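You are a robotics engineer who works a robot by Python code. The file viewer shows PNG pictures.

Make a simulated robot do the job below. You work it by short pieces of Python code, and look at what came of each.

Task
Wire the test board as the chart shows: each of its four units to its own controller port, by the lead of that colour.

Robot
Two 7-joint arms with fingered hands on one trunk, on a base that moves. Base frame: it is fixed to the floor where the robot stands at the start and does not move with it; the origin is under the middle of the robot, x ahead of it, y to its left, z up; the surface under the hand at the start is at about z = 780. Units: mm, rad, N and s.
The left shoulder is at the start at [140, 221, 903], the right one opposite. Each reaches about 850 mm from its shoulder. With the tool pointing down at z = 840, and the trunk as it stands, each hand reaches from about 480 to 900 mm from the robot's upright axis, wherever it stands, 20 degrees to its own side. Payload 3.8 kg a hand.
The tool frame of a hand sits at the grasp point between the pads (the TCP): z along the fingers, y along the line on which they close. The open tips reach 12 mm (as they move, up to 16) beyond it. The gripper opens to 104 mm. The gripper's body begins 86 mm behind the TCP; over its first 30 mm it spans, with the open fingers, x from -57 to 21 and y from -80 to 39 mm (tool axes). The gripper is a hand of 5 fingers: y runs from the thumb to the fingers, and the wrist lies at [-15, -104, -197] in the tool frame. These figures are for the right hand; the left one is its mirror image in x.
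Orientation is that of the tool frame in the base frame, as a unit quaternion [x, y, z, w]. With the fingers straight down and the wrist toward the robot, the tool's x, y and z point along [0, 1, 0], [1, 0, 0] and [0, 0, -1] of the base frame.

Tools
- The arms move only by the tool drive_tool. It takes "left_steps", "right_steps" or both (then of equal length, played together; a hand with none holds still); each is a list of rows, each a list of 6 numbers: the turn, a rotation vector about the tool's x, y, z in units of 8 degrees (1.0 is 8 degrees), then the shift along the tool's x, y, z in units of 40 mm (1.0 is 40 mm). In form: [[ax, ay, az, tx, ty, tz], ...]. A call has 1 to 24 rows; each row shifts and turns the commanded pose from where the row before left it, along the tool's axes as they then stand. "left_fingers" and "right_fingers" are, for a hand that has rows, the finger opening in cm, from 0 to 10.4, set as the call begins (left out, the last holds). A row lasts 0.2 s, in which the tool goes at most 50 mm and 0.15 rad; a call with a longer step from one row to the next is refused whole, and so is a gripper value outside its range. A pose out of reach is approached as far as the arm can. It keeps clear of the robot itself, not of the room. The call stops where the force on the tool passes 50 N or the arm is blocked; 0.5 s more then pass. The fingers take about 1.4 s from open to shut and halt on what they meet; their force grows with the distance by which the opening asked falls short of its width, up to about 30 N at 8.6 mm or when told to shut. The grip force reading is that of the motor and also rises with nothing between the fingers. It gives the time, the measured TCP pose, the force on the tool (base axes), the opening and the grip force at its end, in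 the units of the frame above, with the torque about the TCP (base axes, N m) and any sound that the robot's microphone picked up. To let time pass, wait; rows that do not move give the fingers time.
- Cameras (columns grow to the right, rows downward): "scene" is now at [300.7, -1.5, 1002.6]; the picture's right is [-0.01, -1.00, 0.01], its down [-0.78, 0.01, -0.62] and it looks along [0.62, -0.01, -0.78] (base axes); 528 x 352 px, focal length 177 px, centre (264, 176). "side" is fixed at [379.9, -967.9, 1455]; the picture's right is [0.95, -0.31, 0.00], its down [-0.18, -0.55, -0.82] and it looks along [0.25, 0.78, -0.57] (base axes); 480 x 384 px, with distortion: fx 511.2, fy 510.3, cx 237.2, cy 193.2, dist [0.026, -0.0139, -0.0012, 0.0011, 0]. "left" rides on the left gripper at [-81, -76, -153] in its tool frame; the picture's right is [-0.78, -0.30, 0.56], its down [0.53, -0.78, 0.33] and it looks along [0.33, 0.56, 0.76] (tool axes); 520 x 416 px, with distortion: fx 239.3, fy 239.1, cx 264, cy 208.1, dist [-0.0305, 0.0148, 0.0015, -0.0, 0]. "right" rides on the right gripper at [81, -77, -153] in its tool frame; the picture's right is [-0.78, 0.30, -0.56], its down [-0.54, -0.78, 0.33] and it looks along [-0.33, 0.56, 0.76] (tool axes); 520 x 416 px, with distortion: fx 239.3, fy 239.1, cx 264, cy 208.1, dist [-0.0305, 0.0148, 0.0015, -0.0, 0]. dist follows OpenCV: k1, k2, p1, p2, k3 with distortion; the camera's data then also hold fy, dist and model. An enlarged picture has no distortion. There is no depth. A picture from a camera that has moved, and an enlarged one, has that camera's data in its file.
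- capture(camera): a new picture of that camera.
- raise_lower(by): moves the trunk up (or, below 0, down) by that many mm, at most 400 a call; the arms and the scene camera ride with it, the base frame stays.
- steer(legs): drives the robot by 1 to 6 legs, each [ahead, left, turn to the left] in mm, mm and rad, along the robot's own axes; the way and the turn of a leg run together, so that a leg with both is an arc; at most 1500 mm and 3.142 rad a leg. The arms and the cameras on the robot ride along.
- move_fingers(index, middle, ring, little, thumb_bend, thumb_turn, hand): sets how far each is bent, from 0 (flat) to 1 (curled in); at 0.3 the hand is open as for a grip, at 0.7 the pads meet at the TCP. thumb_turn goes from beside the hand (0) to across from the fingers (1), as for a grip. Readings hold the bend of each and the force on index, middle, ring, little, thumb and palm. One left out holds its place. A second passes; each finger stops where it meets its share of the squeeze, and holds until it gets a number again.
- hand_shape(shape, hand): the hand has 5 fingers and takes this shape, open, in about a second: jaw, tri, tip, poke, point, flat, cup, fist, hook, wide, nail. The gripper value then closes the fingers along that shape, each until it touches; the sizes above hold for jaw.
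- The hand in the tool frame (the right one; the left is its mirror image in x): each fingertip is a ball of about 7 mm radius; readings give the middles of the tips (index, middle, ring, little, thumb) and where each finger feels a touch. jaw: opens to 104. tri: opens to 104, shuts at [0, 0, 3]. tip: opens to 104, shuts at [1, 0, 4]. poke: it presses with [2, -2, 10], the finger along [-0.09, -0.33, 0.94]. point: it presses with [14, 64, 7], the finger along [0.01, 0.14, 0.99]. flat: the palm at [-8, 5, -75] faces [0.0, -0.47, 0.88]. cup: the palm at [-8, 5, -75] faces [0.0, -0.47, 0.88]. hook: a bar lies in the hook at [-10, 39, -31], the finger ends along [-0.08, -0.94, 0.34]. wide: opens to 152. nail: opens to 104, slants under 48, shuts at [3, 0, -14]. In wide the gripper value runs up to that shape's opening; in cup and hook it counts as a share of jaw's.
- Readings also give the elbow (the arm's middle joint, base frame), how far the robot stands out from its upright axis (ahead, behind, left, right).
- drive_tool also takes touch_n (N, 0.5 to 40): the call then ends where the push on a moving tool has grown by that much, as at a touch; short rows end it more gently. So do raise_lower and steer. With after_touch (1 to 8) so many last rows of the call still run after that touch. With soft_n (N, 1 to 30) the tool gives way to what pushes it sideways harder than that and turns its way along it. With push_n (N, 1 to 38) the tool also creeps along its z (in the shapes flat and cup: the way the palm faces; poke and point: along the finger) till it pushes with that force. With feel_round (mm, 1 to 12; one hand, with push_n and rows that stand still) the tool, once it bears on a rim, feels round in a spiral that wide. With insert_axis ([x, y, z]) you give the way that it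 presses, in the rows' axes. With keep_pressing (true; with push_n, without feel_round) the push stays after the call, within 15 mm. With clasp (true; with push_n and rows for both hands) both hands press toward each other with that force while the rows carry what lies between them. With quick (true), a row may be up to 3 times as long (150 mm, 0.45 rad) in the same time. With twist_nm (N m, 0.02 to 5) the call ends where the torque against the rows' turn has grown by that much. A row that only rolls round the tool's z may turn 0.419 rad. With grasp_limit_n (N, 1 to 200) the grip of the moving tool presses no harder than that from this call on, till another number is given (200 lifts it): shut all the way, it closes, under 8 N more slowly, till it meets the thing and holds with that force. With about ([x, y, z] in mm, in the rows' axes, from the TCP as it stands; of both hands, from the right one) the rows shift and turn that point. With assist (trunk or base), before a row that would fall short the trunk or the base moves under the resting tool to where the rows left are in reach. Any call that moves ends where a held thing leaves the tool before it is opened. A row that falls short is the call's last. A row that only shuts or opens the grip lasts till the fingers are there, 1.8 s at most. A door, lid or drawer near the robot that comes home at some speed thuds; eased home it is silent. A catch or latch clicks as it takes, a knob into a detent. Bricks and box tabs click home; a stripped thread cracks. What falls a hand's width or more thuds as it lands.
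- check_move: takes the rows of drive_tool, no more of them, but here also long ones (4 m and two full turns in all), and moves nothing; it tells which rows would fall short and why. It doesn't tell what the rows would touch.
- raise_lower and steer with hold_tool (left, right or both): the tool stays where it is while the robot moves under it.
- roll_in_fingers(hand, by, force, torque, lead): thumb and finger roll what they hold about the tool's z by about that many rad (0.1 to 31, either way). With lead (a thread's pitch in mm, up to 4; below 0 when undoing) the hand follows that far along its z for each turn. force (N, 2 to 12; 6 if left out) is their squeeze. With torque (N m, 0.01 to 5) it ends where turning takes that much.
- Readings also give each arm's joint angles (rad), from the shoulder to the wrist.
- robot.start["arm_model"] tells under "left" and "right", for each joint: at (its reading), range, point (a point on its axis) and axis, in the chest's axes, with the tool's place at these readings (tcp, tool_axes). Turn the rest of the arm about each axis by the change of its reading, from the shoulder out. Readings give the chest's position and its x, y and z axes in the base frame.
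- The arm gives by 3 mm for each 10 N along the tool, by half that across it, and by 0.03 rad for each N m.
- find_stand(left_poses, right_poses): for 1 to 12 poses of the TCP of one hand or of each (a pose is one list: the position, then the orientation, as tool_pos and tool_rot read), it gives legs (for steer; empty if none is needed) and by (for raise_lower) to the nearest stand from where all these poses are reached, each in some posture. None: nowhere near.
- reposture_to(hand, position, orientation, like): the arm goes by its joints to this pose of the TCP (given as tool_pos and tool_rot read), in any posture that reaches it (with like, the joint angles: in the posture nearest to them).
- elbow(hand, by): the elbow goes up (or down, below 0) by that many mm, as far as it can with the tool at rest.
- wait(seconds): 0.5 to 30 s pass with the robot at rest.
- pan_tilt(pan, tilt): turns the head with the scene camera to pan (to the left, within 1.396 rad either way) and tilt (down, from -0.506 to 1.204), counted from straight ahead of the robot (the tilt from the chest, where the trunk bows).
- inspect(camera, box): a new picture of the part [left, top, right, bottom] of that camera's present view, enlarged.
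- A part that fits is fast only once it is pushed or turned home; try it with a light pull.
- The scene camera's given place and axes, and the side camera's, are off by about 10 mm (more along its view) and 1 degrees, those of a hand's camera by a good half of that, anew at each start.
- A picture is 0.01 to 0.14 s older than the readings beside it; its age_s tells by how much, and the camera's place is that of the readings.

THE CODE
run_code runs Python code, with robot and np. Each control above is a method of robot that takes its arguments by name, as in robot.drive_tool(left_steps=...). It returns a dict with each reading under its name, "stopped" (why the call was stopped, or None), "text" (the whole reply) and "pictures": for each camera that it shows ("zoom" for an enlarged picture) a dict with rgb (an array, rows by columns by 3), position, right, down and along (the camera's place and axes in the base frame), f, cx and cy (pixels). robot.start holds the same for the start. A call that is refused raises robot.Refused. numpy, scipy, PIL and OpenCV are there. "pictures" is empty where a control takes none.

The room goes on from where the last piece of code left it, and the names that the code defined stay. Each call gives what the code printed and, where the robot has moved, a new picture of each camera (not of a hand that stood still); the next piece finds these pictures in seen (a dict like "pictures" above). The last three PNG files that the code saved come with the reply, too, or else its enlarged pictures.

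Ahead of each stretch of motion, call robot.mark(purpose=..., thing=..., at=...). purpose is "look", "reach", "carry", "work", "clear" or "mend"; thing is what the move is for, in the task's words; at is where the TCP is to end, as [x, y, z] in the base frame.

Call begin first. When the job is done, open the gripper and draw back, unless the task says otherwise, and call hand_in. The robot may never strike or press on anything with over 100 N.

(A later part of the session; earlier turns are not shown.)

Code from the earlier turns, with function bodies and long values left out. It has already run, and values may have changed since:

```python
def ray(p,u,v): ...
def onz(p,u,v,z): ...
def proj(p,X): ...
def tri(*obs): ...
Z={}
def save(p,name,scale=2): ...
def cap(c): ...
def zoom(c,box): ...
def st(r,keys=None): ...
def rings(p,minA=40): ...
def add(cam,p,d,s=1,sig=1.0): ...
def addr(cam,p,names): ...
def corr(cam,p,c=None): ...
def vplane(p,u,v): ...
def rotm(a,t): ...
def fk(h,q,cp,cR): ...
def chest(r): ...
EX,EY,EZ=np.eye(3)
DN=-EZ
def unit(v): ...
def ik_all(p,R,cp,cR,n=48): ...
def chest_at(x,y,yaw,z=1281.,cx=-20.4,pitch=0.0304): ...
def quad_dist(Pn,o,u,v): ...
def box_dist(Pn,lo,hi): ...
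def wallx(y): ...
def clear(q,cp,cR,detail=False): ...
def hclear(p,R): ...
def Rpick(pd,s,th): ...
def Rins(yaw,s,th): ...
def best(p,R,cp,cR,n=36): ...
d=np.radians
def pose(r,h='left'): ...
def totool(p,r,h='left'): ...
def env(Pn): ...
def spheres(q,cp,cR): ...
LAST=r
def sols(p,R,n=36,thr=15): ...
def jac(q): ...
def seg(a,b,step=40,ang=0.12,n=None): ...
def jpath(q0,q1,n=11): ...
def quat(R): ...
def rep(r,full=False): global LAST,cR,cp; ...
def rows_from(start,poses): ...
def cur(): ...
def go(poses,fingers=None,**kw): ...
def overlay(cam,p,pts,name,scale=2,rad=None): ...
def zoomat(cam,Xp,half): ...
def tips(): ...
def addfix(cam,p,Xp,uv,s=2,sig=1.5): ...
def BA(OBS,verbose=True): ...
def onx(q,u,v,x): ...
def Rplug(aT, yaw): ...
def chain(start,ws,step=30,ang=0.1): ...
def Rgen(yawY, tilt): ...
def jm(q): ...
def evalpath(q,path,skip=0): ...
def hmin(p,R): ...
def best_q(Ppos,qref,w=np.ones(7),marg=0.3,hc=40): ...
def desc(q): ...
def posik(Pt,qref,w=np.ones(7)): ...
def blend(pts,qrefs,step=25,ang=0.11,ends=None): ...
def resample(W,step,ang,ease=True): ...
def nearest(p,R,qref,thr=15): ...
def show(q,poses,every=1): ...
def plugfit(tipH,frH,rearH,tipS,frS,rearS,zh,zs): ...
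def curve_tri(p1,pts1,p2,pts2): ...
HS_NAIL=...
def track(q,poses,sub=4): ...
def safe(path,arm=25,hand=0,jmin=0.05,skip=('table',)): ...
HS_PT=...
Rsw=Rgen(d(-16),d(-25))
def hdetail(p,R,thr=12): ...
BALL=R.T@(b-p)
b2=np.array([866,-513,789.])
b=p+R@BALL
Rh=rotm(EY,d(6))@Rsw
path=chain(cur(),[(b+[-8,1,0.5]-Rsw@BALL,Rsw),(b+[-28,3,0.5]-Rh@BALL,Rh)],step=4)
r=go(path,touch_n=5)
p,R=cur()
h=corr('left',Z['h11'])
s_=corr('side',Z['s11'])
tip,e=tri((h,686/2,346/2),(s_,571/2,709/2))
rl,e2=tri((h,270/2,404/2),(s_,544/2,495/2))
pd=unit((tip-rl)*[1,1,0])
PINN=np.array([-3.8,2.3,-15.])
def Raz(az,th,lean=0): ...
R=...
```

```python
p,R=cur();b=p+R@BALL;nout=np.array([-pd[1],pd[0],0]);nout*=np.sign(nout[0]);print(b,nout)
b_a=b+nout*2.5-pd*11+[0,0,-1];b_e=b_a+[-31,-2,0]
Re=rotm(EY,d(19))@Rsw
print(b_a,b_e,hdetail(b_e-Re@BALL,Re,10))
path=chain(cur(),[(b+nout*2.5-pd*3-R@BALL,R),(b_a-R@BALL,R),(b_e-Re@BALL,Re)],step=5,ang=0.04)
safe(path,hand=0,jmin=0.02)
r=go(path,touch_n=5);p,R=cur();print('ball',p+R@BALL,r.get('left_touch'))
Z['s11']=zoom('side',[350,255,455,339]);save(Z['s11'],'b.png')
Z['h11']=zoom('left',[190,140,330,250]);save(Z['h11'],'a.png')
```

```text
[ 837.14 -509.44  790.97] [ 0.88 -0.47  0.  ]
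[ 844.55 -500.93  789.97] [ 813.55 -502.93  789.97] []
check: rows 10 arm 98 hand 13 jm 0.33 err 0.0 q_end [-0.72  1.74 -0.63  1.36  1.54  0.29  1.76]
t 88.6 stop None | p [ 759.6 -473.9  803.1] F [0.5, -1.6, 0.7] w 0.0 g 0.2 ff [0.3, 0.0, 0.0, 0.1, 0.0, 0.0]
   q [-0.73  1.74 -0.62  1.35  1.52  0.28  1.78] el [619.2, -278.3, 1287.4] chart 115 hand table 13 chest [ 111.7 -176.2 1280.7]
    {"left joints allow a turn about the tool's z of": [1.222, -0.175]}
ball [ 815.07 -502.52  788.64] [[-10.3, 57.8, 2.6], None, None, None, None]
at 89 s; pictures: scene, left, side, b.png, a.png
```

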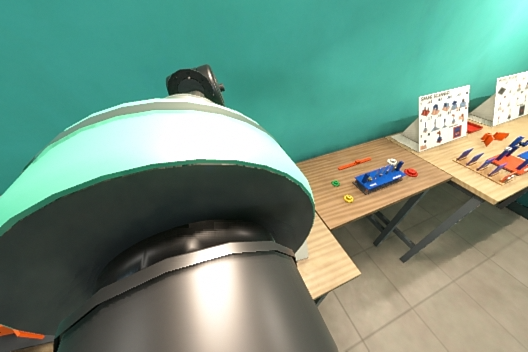

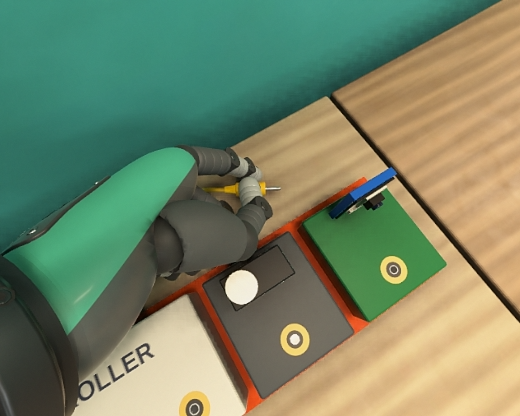

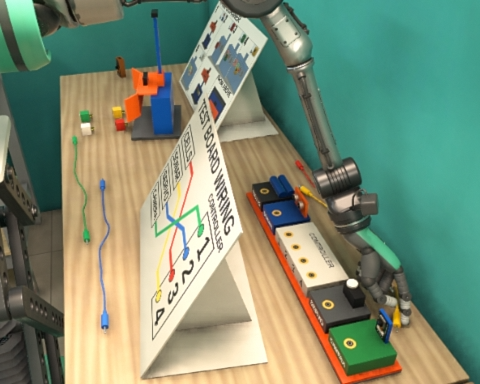

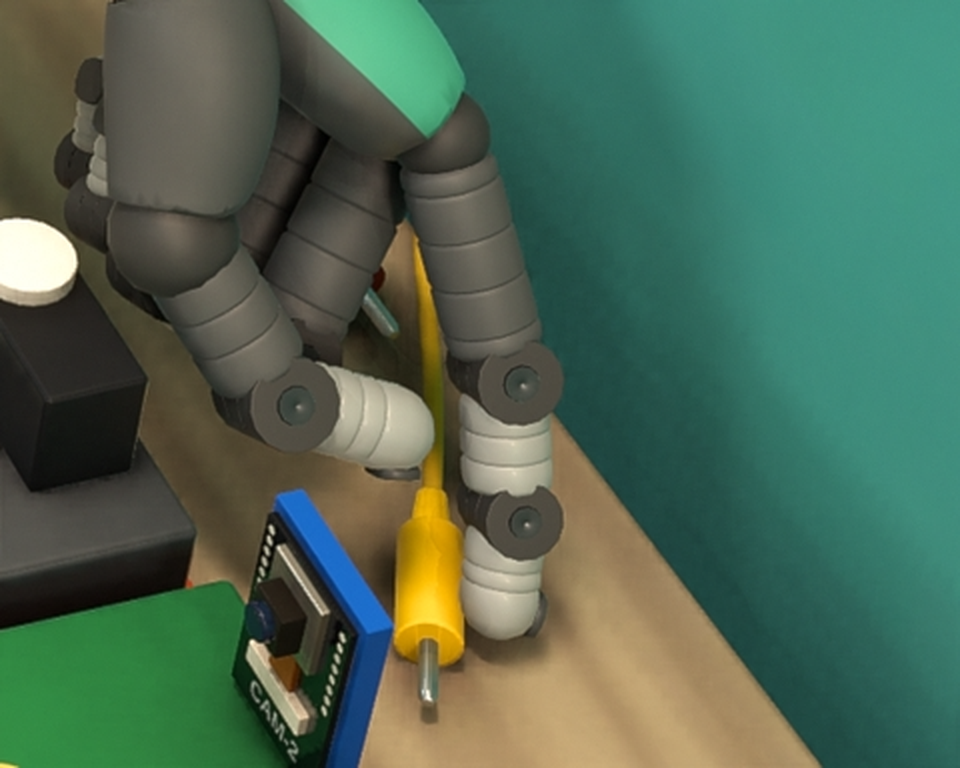

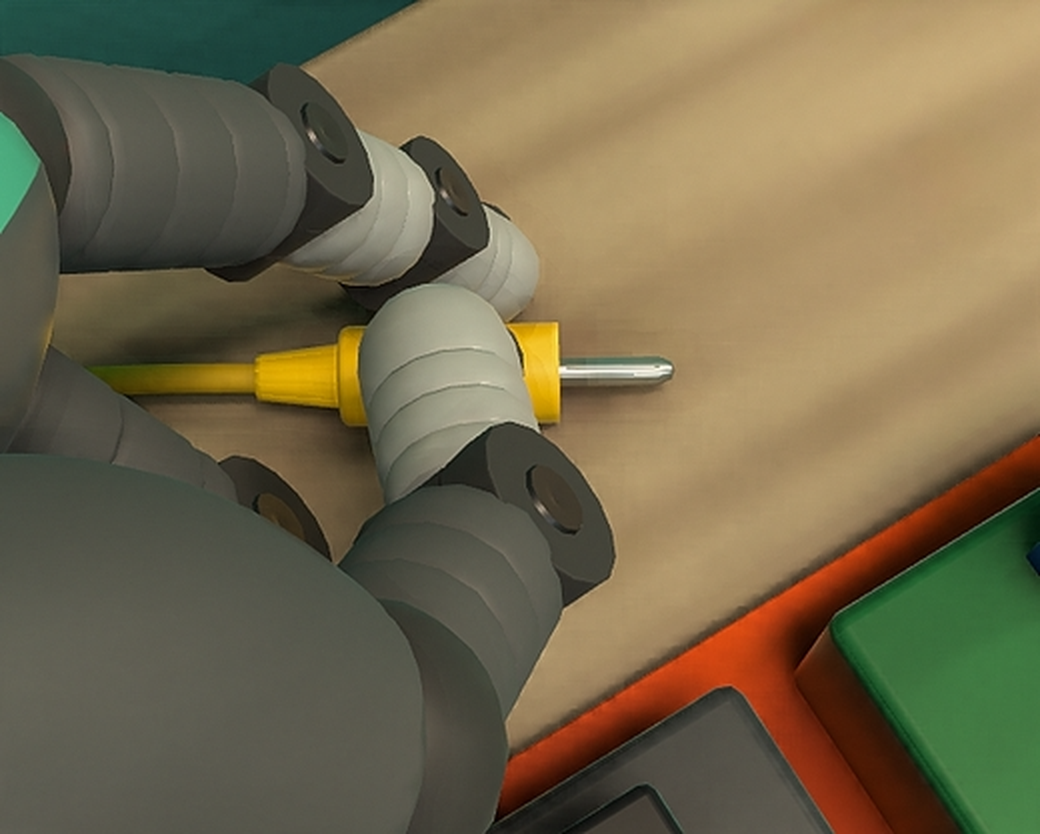

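```python
p,R=cur()
Rn=Raz(d(-122),d(58))
path=chain(cur(),[(p+[3,-1,12],R),(p+[15,-5,50],R),(np.array([803,-503,885.]),Rn)],step=16,ang=0.08)
safe(path,hand=3)
r=go(path)
HS=HS_NAIL
r=robot.hand_shape(shape='nail',hand='left');rep(r)
Z['s12']=zoom('side',[350,255,455,339]);save(Z['s12'],'b.png')
Z['h12']=zoom('left',[190,200,340,320]);save(Z['h12'],'a.png')
```

```text
check: rows 10 arm 94 hand 2 jm 0.42 err 0.0 q_end [-0.62  1.89 -0.86  1.37  1.73  0.6   1.43]
Traceback (most recent call last):
  File "code66", line 5, in <module>
    safe(path,hand=3)
    ~~~~^^^^^^^^^^^^^
  File "code58", line 22, in safe
    assert c>=arm and h>=hand and j>=jmin and er<2,'unsafe'
           ^^^^^^^^^^^^^^^^^^^^^^^^^^^^^^^^^^^^^^^
AssertionError: unsafe
at 89 s; pictures: none, as the robot has not moved
```

```python
path=chain(cur(),[(p+[3,-1,12],R),(p+[12,-5,50],R),(np.array([791,-503,890.]),Rn)],step=16,ang=0.08)
safe(path,hand=3)
r=go(path)
HS=HS_NAIL
r=robot.hand_shape(shape='nail',hand='left');rep(r)
Z['s12']=zoom('side',[350,255,455,339]);save(Z['s12'],'b.png')
Z['h12']=zoom('left',[190,200,340,320]);save(Z['h12'],'a.png')
```

```text
check: rows 10 arm 104 hand 14 jm 0.43 err 0.0 q_end [-0.6   1.94 -0.89  1.44  1.8   0.62  1.38]
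t 90.9 stop None | p [ 790.5 -503.8  889.9] F [0.2, -0.5, -0.4] w 0.0 g 0.1 ff [0.1, 0.0, 0.1, 0.0, 0.0, 0.0]
   q [-0.56  1.93 -0.91  1.45  1.8   0.61  1.35] el [611.0, -295.4, 1336.6] wall 106 hand wall 15 chest [ 111.9 -176.  1280.7]
    {"left joints allow a turn about the tool's z of": [1.222, -2.269]}
t 91.8 stop None | p [ 790.4 -503.5  889.6] F [-0.2, 0.4, -0.4] w 98.5 g 0.0 ff [0.1, 0.1, 0.0, 0.0, 0.0, 0.0]
   q [-0.56  1.93 -0.91  1.45  1.8   0.61  1.35] el [611.0, -295.4, 1336.6] wall 106 hand wall 15 chest [ 111.8 -176.  1280.7]
at 92 s; pictures: scene, left, side, b.png, a.png
```

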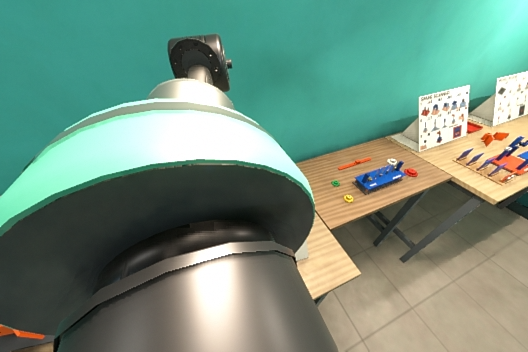

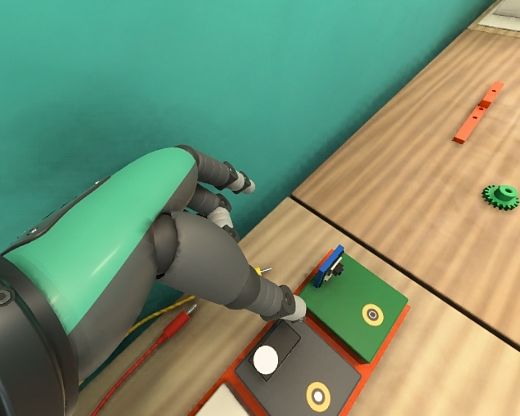

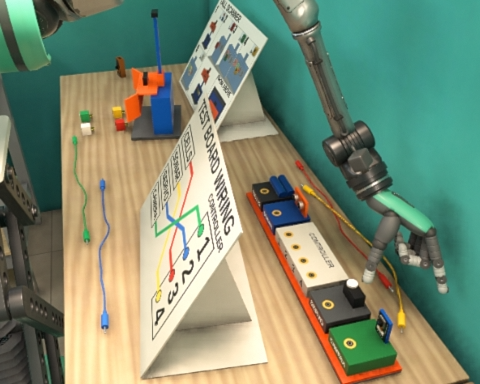

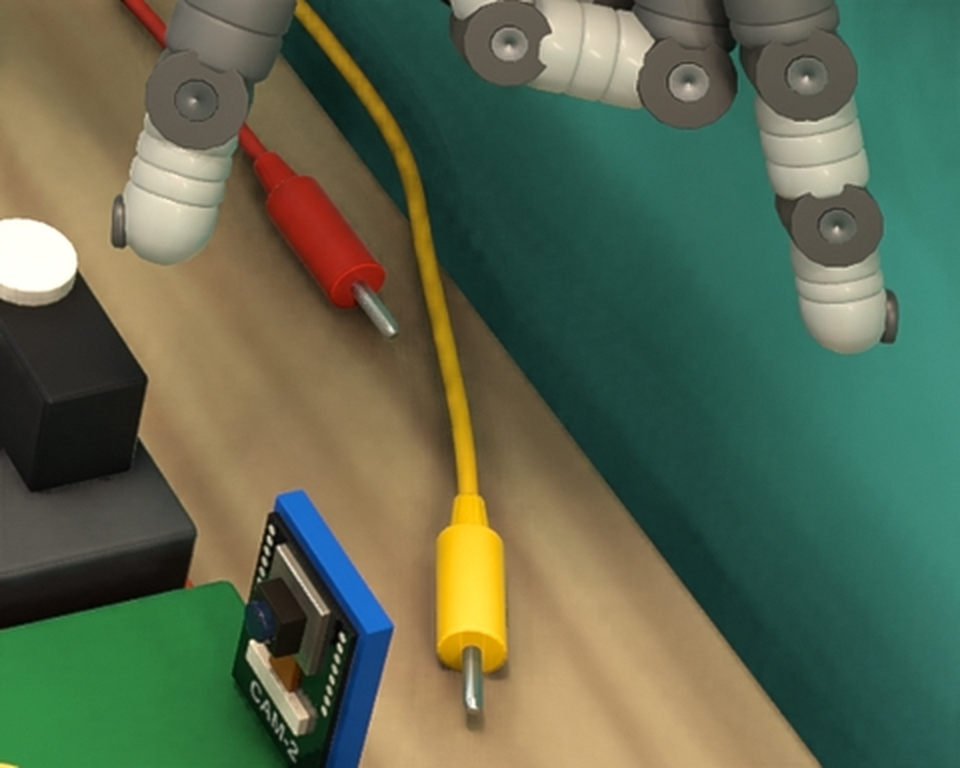

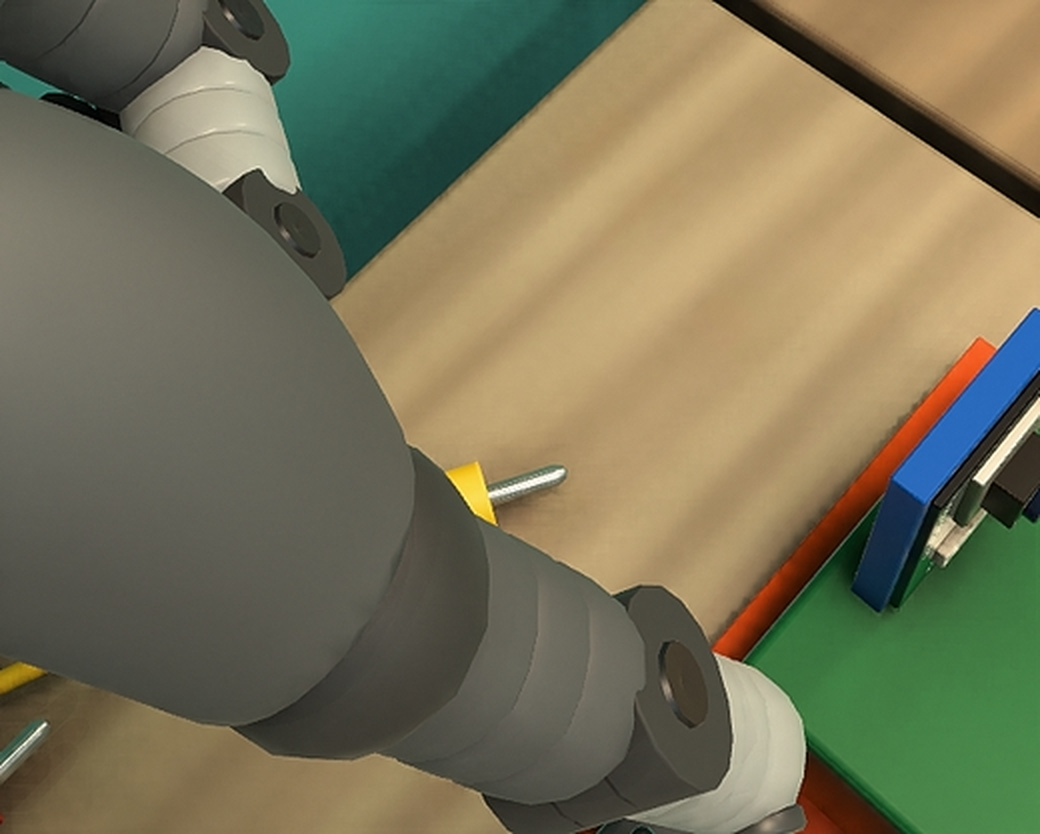

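```python
h=corr('left',Z['h12']);s_=corr('side',Z['s12'])
tip,e=tri((h,566/2,471/2),(s_,474/2,711/2));print(tip,e)
tip=onz(h,566/2,471/2,786)
fr=onz(s_,471/2,652/2,786.3);rl=onz(s_,467/2,498/2,786.3);t2=onz(s_,474/2,711/2,786.3);pd=unit((t2-rl)*[1,1,0]);az=np.arctan2(pd[1],pd[0]);print(tip,t2,fr,rl,np.degrees(az))
print('cable',[onz(s_,u/2,v/2,783).round() for u,v in[(440,320),(415,200),(385,120),(310,20)]])
g=tip-pd*30;print(g)
for a_ in(-112,-116,-120):
    for th in(58,62):
      for lean in(0,-4):
        R=Raz(d(a_),d(th),d(lean));print(a_,th,lean,(R@[0,0,-1]),hdetail(np.r_[g[:2],790.]+[-3,1,0]-R@PINN,R,5))
```

```text
[ 801.4  -521.28  785.34] [0.4, 0.4]
[ 800.87 -520.94  786.  ] [ 801.18 -521.97  786.3 ] [ 808.09 -510.34  786.3 ] [ 827.69 -478.75  786.3 ] -121.51918056037351
cable [array([ 850., -435.,  783.]), array([ 864., -405.,  783.]), array([ 871., -383.,  783.]), array([ 872., -352.,  783.])]
[ 816.55 -495.37  786.  ]
-112 58 0 [0.2  0.49 0.85] [('wall', [-3.0, 51.0, -36.0], 5), ('table', [-2.0, -38.0, -21.0], 4), ('table', [-3.0, 36.0, -16.0], 1), ('table', [10.0, 34.0, -27.0], 3), ('table', [26.0, 31.0, -35.0], 1), ('table', [42.0, 25.0, -45.0], 1), ('table', [42.0, 0.0, -45.0], 2)]
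-112 58 -4 [0.14 0.51 0.85] [('table', [-2.0, -38.0, -21.0], 1), ('table', [-3.0, 36.0, -16.0], 4), ('table', [26.0, 31.0, -35.0], 3), ('table', [42.0, 25.0, -45.0], 3), ('table', [42.0, 0.0, -45.0], 2)]
-112 62 0 [0.18 0.44 0.88] [('table', [-2.0, -38.0, -21.0], 4), ('table', [-3.0, 36.0, -16.0], 2), ('table', [10.0, 34.0, -27.0], 4), ('table', [26.0, 31.0, -35.0], 4), ('table', [42.0, 25.0, -45.0], 5)]
-112 62 -4 [0.12 0.46 0.88] [('table', [-2.0, -38.0, -21.0], 2), ('table', [-3.0, 36.0, -16.0], 4)]
-116 58 0 [0.23 0.48 0.85] [('wall', [40.0, 25.0, -82.0], 2), ('table', [-2.0, -38.0, -21.0], 4), ('table', [-3.0, 36.0, -16.0], 1), ('table', [10.0, 34.0, -27.0], 3), ('table', [26.0, 31.0, -35.0], 1), ('table', [42.0, 25.0, -45.0], 1), ('table', [42.0, 0.0, -45.0], 2)]
-116 58 -4 [0.18 0.5  0.85] [('wall', [40.0, 25.0, -82.0], 4), ('table', [-2.0, -38.0, -21.0], 1), ('table', [-3.0, 36.0, -16.0], 4), ('table', [26.0, 31.0, -35.0], 3), ('table', [42.0, 25.0, -45.0], 3), ('table', [42.0, 0.0, -45.0], 2)]
-116 62 0 [0.21 0.42 0.88] [('wall', [40.0, 25.0, -82.0], 3), ('table', [-2.0, -38.0, -21.0], 4), ('table', [-3.0, 36.0, -16.0], 2), ('table', [10.0, 34.0, -27.0], 4), ('table', [26.0, 31.0, -35.0], 4), ('table', [42.0, 25.0, -45.0], 5)]
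-116 62 -4 [0.15 0.45 0.88] [('table', [-2.0, -38.0, -21.0], 2), ('table', [-3.0, 36.0, -16.0], 4)]
-120 58 0 [0.26 0.46 0.85] [('wall', [40.0, 25.0, -82.0], -2), ('table', [-2.0, -38.0, -21.0], 4), ('table', [-3.0, 36.0, -16.0], 1), ('table', [10.0, 34.0, -27.0], 3), ('table', [26.0, 31.0, -35.0], 1), ('table', [42.0, 25.0, -45.0], 1), ('table', [42.0, 0.0, -45.0], 2)]
-120 58 -4 [0.21 0.49 0.85] [('wall', [40.0, 25.0, -82.0], 0), ('table', [-2.0, -38.0, -21.0], 1), ('table', [-3.0, 36.0, -16.0], 4), ('table', [26.0, 31.0, -35.0], 3), ('table', [42.0, 25.0, -45.0], 3), ('table', [42.0, 0.0, -45.0], 2)]
-120 62 0 [0.23 0.41 0.88] [('wall', [40.0, 25.0, -82.0], -1), ('table', [-2.0, -38.0, -21.0], 4), ('table', [-3.0, 36.0, -16.0], 2), ('table', [10.0, 34.0, -27.0], 4), ('table', [26.0, 31.0, -35.0], 4), ('table', [42.0, 25.0, -45.0], 5)]
-120 62 -4 [0.18 0.44 0.88] [('wall', [40.0, 25.0, -82.0], 2), ('table', [-2.0, -38.0, -21.0], 2), ('table', [-3.0, 36.0, -16.0], 4)]
at 92 s; pictures: none, as the robot has not moved
```

```python
TH=d(60);Rn=Raz(d(-115),TH,d(-1));gY=np.r_[g[:2],790.]+[-2.5,1,0];pY=gY-Rn@PINN
path=chain(cur(),[(pY+[-6,0,62],Rn),(pY+[-1,0,14],Rn)],step=11)
safe(path+[(pY,Rn)],hand=1)
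r=go(path,fingers=2.3,grasp_limit_n=9)
print(LAST['left_fingertips'])
Z['s13']=zoom('side',[360,270,440,334]);save(Z['s13'],'b.png')
Z['h13']=zoom('left',[200,180,320,300]);save(Z['h13'],'a.png')
```

```text
check: rows 11 arm 85 hand 4 jm 0.58 err 0.0 q_end [-0.43  1.38 -0.61  1.07  1.6   0.27  1.1 ]
t 94.3 stop None | p [ 808.2 -498.2  789.6] F [-0.9, -0.3, 0.2] w 24.3 g 0.0 ff [0.0, 0.0, 0.1, 0.0, 0.1, 0.1]
   q [-0.46  1.47 -0.65  1.15  1.75  0.31  1.05] el [621.2, -238.0, 1227.6] chart 98 hand wall 6 chest [ 112.  -176.  1280.7]
    {"left joints allow a turn about the tool's z of": [0.698, 0.0]}
[[-2.7, 19.3, -14.3], [9.0, -4.4, -47.0], [24.6, -6.8, -54.2], [35.9, -7.8, -61.3], [-2.4, -20.3, -16.4]]
at 94 s; pictures: scene, left, side, b.png, a.png
```

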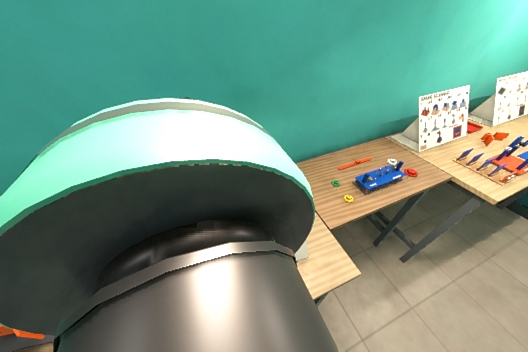

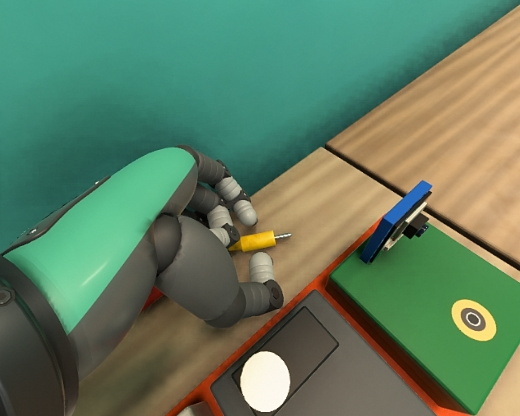

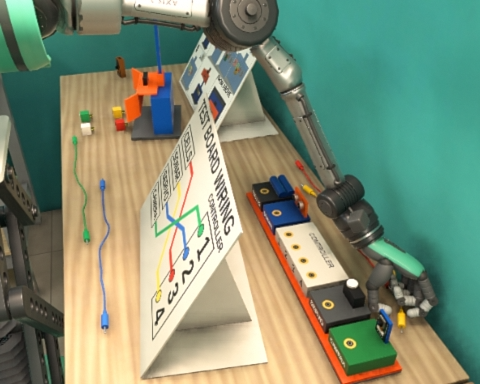

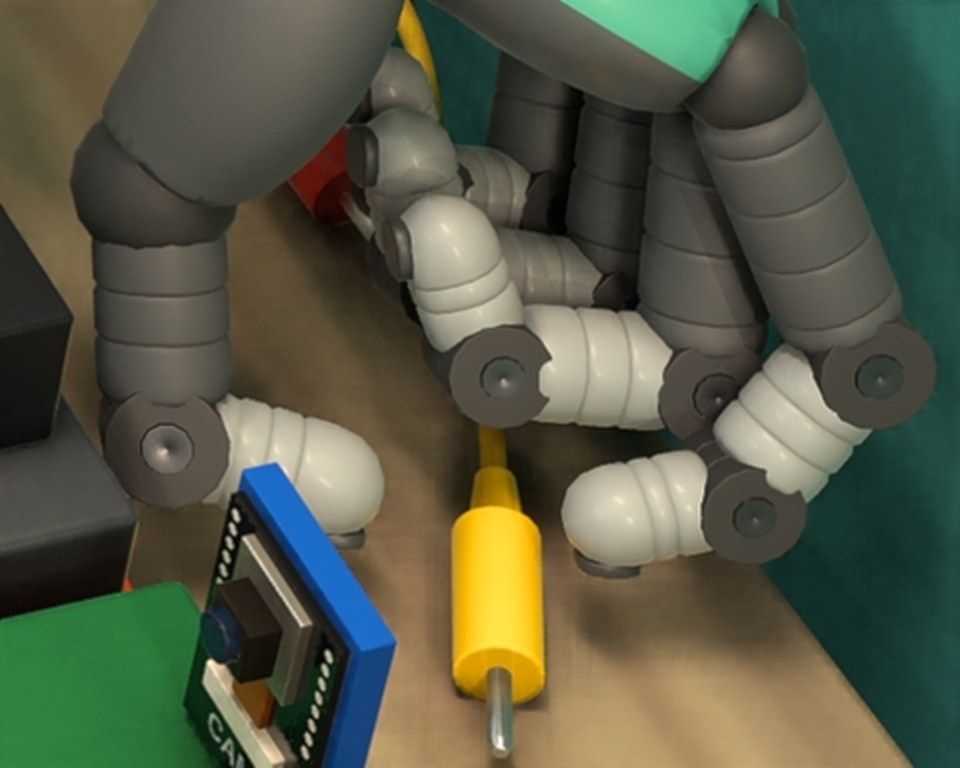

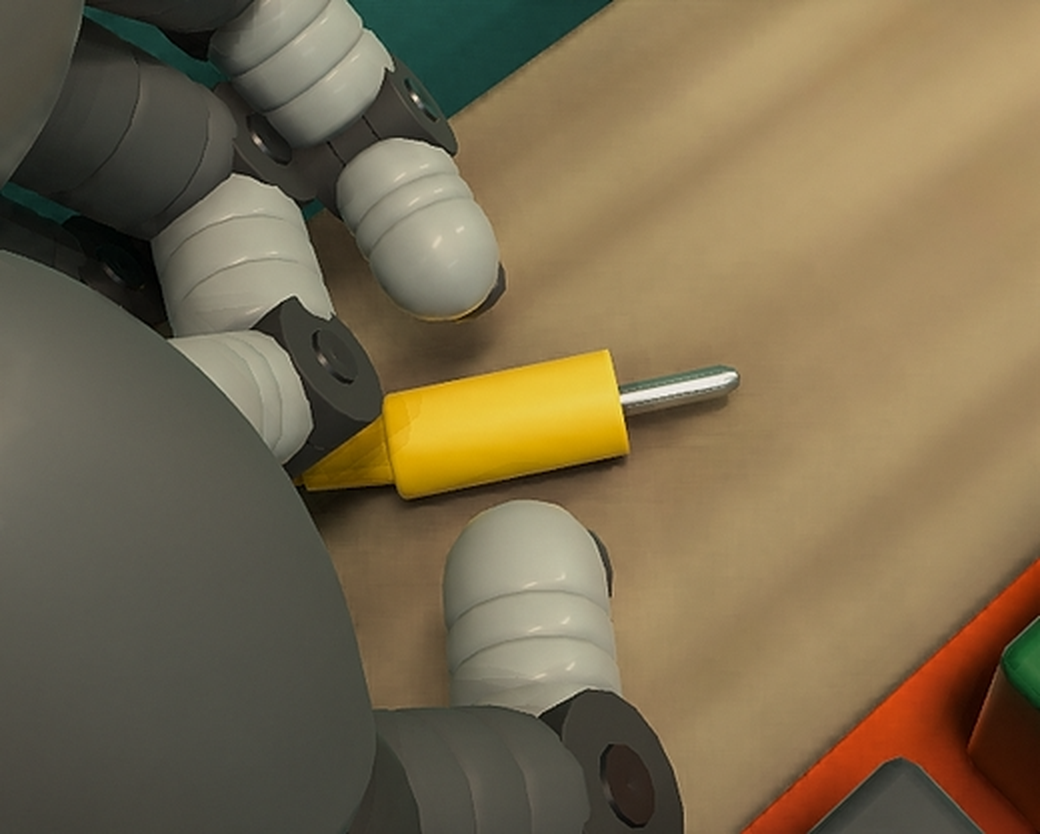

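```python
path=seg(cur(),(pY+[0.5,0,-3],Rn),step=3.5)
r=go(path,touch_n=3);print(LAST['left_fingertips'],r.get('left_touch'))
p,R=cur();print('pinch',p+R@PINN)
Z['s13']=zoom('side',[360,270,440,334]);save(Z['s13'],'b.png')
Z['h13']=zoom('left',[200,180,320,300]);save(Z['h13'],'a.png')
```

```text
t 96.3 stop stopped in row 6 (left hand): the force on the tool changed by as much as was asked; the commanded pose now lies on the row's line, as far along as the tool got | p [ 810.6 -496.2  775.9] F [0.2, 0.4, 1.5] w 23.8 g 0.1 ff [0.1, 0.0, 0.0, 0.0, 1.4, 0.0]
   q [-0.4   1.39 -0.65  1.07  1.61  0.28  1.11] el [615.7, -229.7, 1206.1] chart 86 hand wall 3 chest [ 111.6 -175.9 1280.7]
    {"left joints allow a turn about the tool's z of": [0.698, 0.0], 'stopped in row 6 (left hand)': "the force on the tool changed by as much as was asked; the commanded pose now lies on the row's line, as far along as the tool got"}
[[-2.7, 19.3, -14.3], [9.0, -4.4, -47.0], [24.6, -6.8, -54.2], [35.9, -7.8, -61.3], [-2.5, -19.2, -14.8]] [None, None, None, None, [2.3, -20.7, -7.5]]
pinch [ 814.28 -493.26  790.82]
at 97 s; pictures: scene, left, side, b.png, a.png
```

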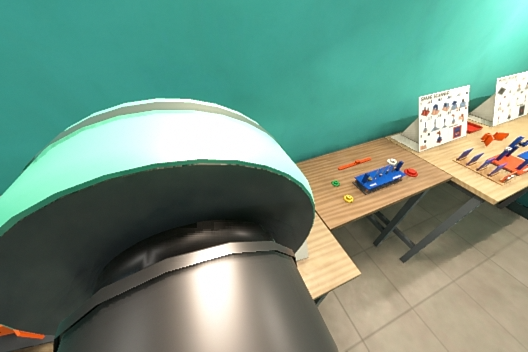

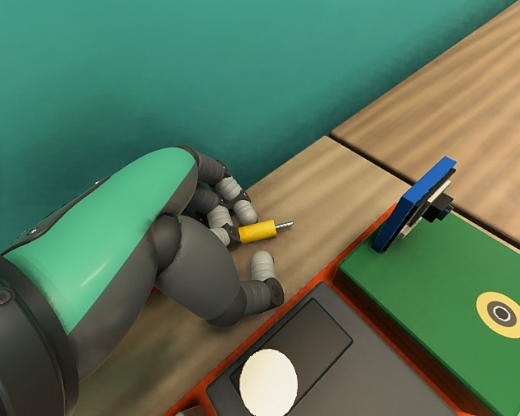

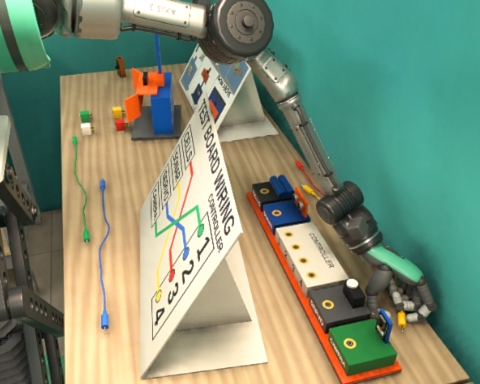

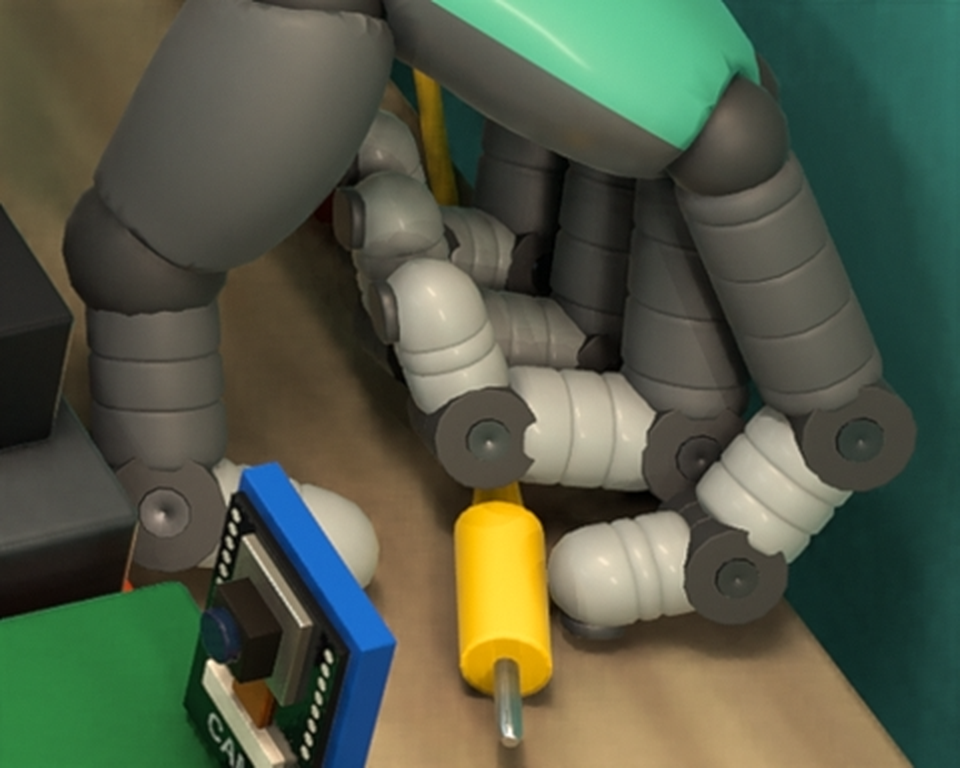

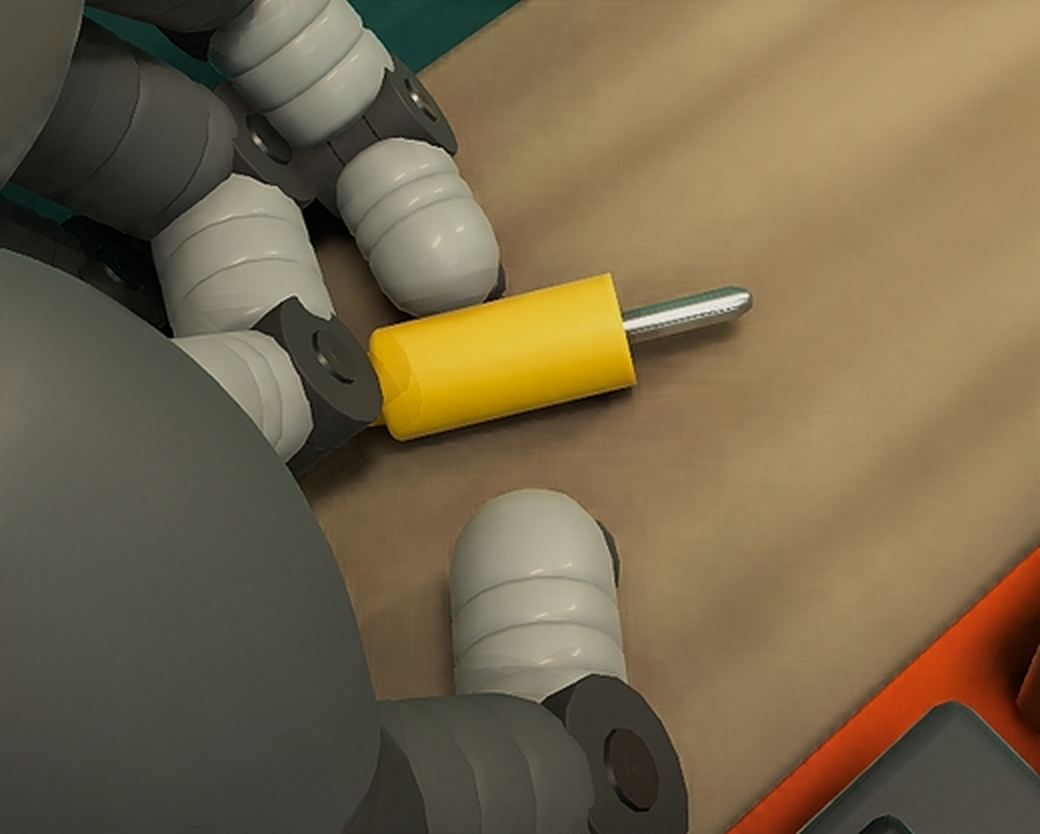

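```python
p,R=cur()
r=robot.drive_tool(left_steps=[[0,0,0,0,0,0]]*6,left_fingers=0,grasp_limit_n=8,push_n=3,insert_axis=[float(x) for x in R.T@DN]);rep(r)
print(LAST['left_fingertips'],r.get('left_touch'))
Z['s13']=zoom('side',[360,270,440,334]);save(Z['s13'],'b.png')
Z['h13']=zoom('left',[200,180,320,300]);save(Z['h13'],'a.png')
```

```text
t 99.3 stop None | p [ 810.1 -497.2  773.5] F [-0.3, 0.3, 3.2] w 6.3 g 7.5 ff [7.5, 0.0, 0.0, 0.0, 9.0, 0.0]
   q [-0.4   1.38 -0.65  1.06  1.61  0.28  1.11] el [616.3, -227.4, 1203.8] chart 84 hand table 0 chest [ 111.7 -175.1 1280.3]
    {"left joints allow a turn about the tool's z of": [0.698, 0.0]}
[[-3.8, 8.5, -14.6], [8.4, -2.0, -58.1], [24.4, -5.2, -65.0], [36.5, -4.6, -70.0], [-2.6, -12.7, -15.0]] [[-3.2, 5.3, -12.5], None, None, None, [-3.8, -10.3, -10.6]]
at 99 s; pictures: scene, left, side, b.png, a.png
```

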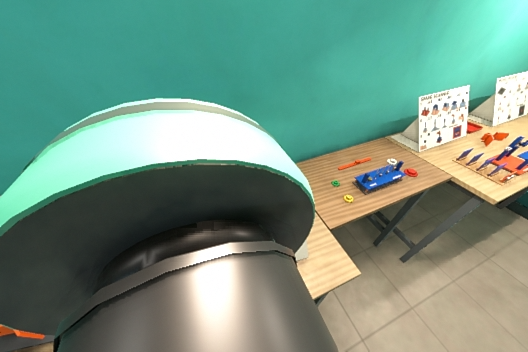

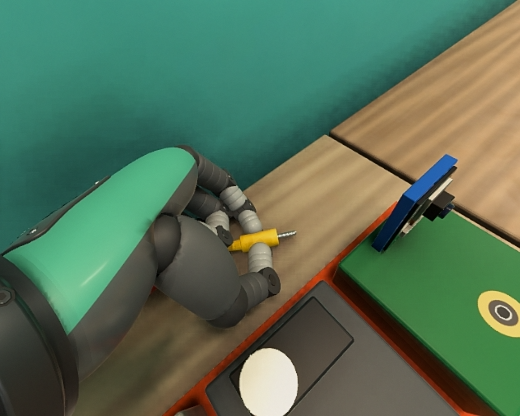

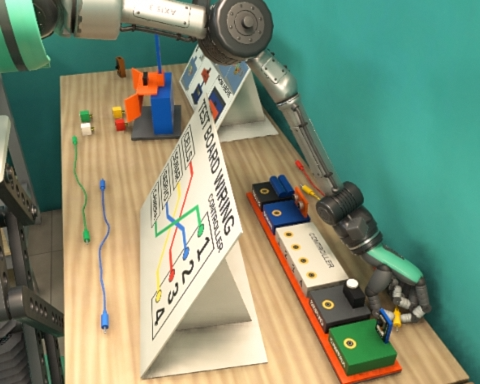

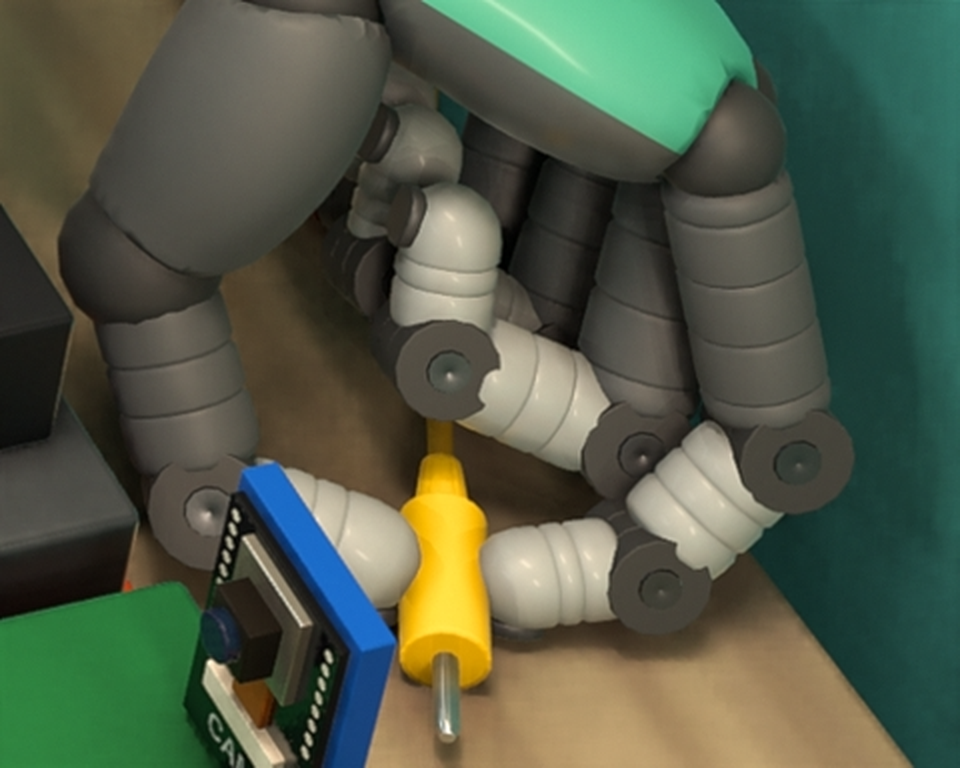

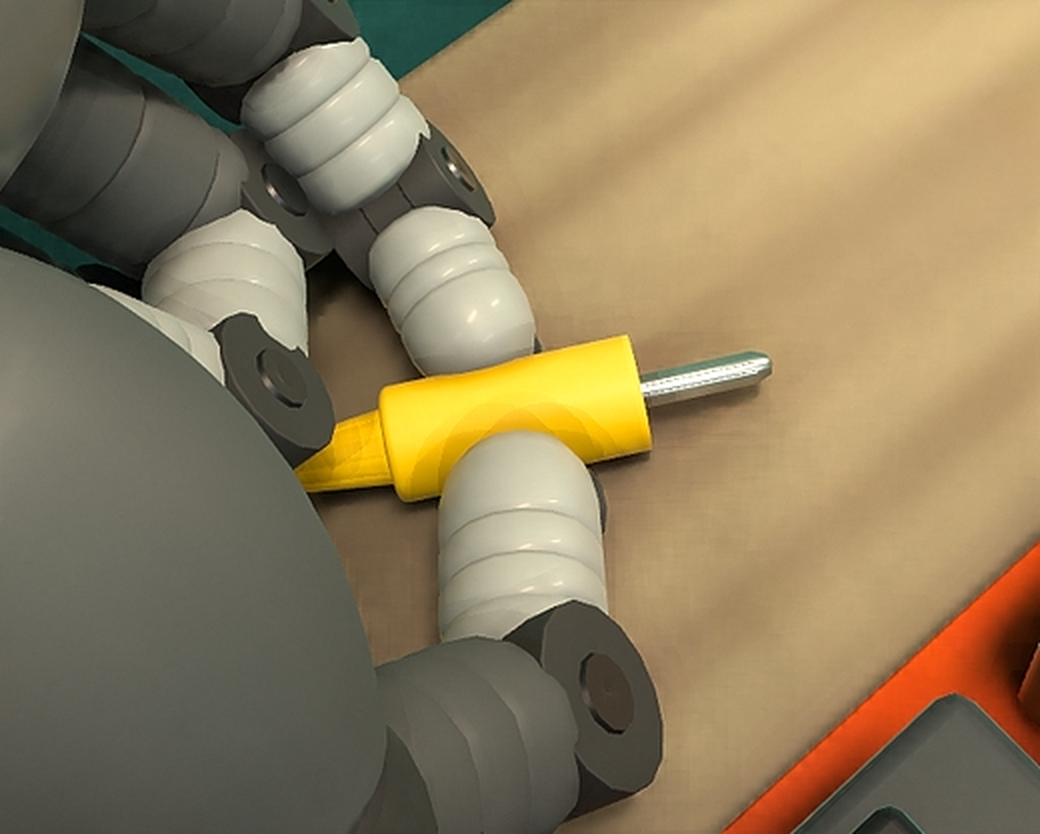

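```python
robot.mark(purpose='carry',thing='yellow lead, first plug to controller port 4',at=[703,-386,840])
p,R=cur()
path=chain((p,R),[(p+[0,0,16],R),(p+[-6,2,40],R)],step=8)
r=go(path)
print(LAST['left_fingertips'],r.get('left_touch'))
Z['s5']=zoomat('side',cur()[0]+[0,0,15],40);save(Z['s5'],'b.png')
Z['h5']=zoom('left',[200,180,320,300]);save(Z['h5'],'a.png')
```

```text
t 100.9 stop None | p [ 804.2 -494.7  812.7] F [0.6, -0.4, 0.5] w 5.6 g 3.9 ff [3.8, 0.1, 0.0, 0.1, 3.7, 0.1]
   q [-0.55  1.61 -0.7   1.26  1.91  0.4   1.03] el [623.4, -248.8, 1263.1] chart 110 hand wall 10 chest [ 112.  -175.4 1280.3]
    {"left joints allow a turn about the tool's z of": [0.873, -1.222]}
[[-3.3, 8.3, -13.2], [7.2, -3.9, -54.6], [24.7, -5.7, -61.5], [35.6, -5.9, -68.0], [-1.6, -13.3, -15.6]] [[-2.4, 4.0, -13.4], None, None, None, [-3.9, -8.4, -13.1]]
at 101 s; pictures: scene, left, side, b.png, a.png
```

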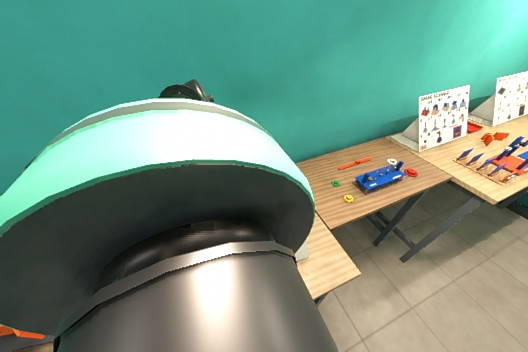

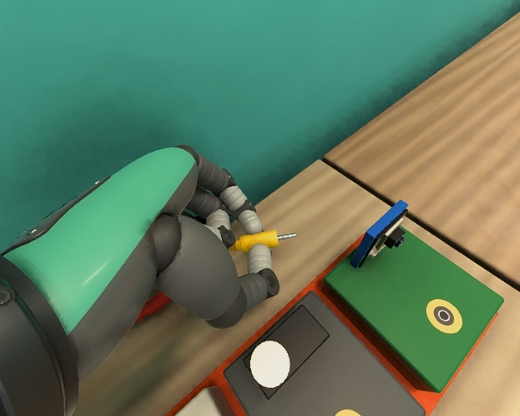

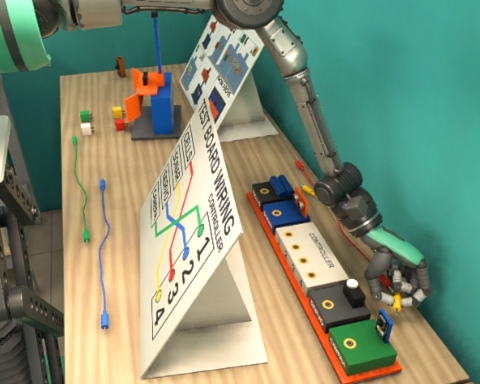

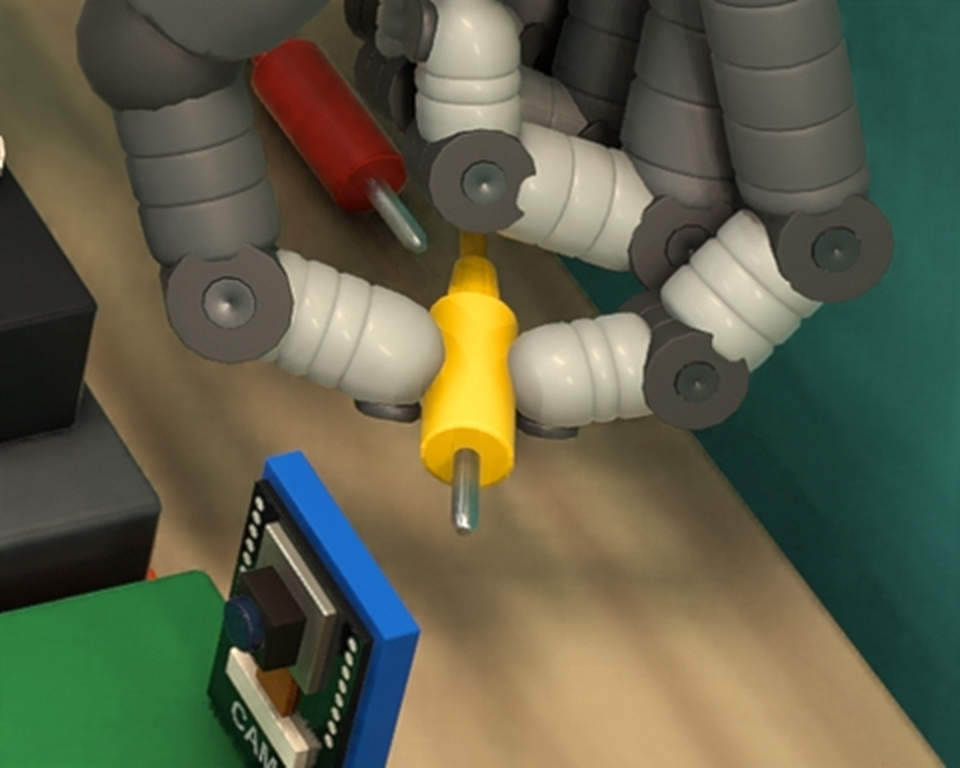

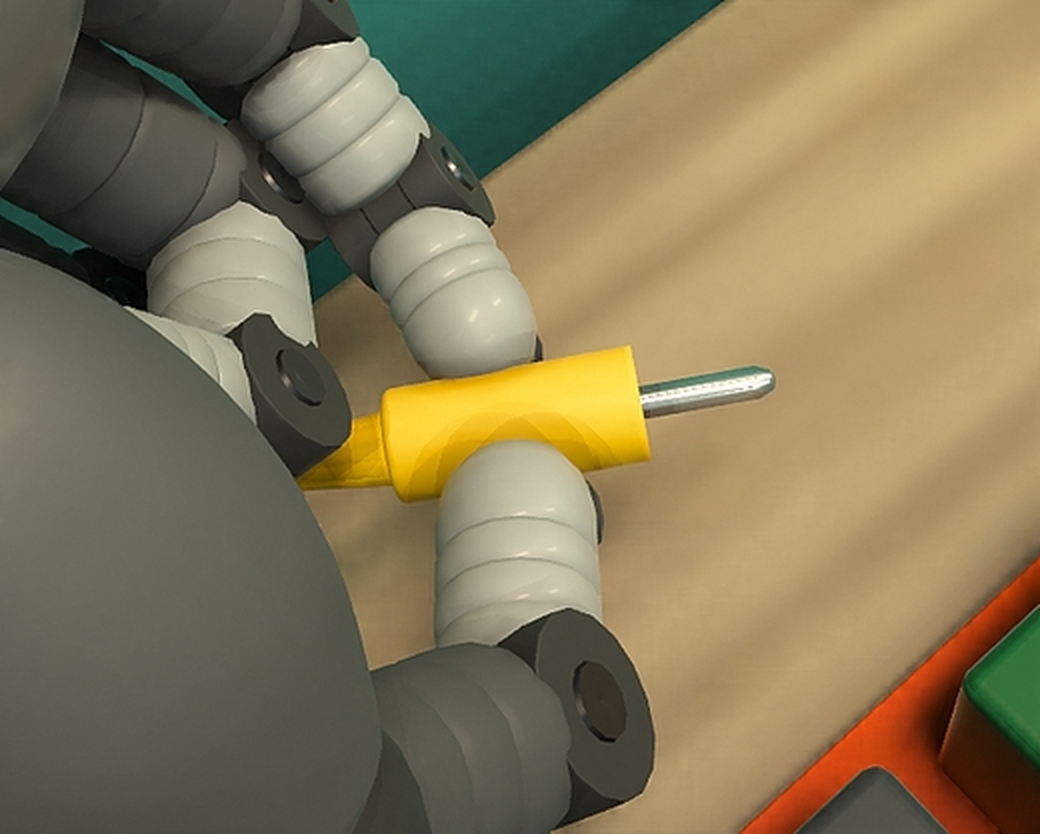

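```python
def plugfit(tipH,frH,rearH,tipS,frS,rearS,zh,zs,c=np.array([-3.5,-1.5,-14.7])):
    hs=totool(corr('left',zh),LAST);ss=totool(corr('side',zs),LAST);o=[]
    for a,b in((tipH,tipS),(frH,frS),(rearH,rearS)):
        x,e=tri((hs,a[0]/2,a[1]/2),(ss,b[0]/2,b[1]/2));o.append(x);print(x,e)
    a=unit(o[0]-o[2]);off=(o[0]-c)-a*((o[0]-c)@a)
    print('axis',a,'theta',round(np.degrees(np.arctan2(-a[0],a[2])),1),'off pinch',off,'tip dist',(o[0]-c)@a)
    return o[0],a
tipT,aT=plugfit((775,379),(642,403),(392,444),(464,529),(467,457),(474,322),Z['h5'],Z['s5'])
p,R=cur()
path=seg((p,R),(p+[-6,2,18],R),step=3.5)
r=go(path,grasp_limit_n=12)
print(LAST['left_fingertips'],r.get('left_touch'))
Z['s5']=zoomat('side',cur()[0]+[0,0,15],40);save(Z['s5'],'b.png')
Z['h5']=zoom('left',[200,180,320,300]);save(Z['h5'],'a.png')
```

```text
[-25.5   -5.72   2.53] [0.7, 0.7]
[-13.27  -3.29  -3.49] [0.6, 0.6]
[  9.52   1.4  -15.57] [0.4, 0.4]
axis [-0.87 -0.18  0.45] theta 62.7 off pinch [2.28 0.71 4.69] tip dist 27.761888413536695
t 102.4 stop None | p [ 798.1 -491.7  832.3] F [-0.1, 0.5, 0.2] w 5.6 g 6.1 ff [4.2, 0.1, 0.0, 0.0, 4.1, 0.0]
   q [-0.57  1.72 -0.77  1.36  2.01  0.47  1.05] el [618.8, -268.0, 1286.7] chart 115 hand parts 5 chest [ 112.1 -175.4 1280.3]
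    {"left joints allow a turn about the tool's z of": [1.047, -1.396]}
[[-3.0, 8.8, -13.7], [7.7, -2.2, -57.5], [25.1, -4.6, -63.2], [35.6, -5.8, -69.5], [-3.3, -13.4, -14.9]] [[-3.0, 4.0, -13.5], None, None, None, [-4.1, -8.1, -13.2]]
at 102 s; pictures: scene, left, side, b.png, a.png
```

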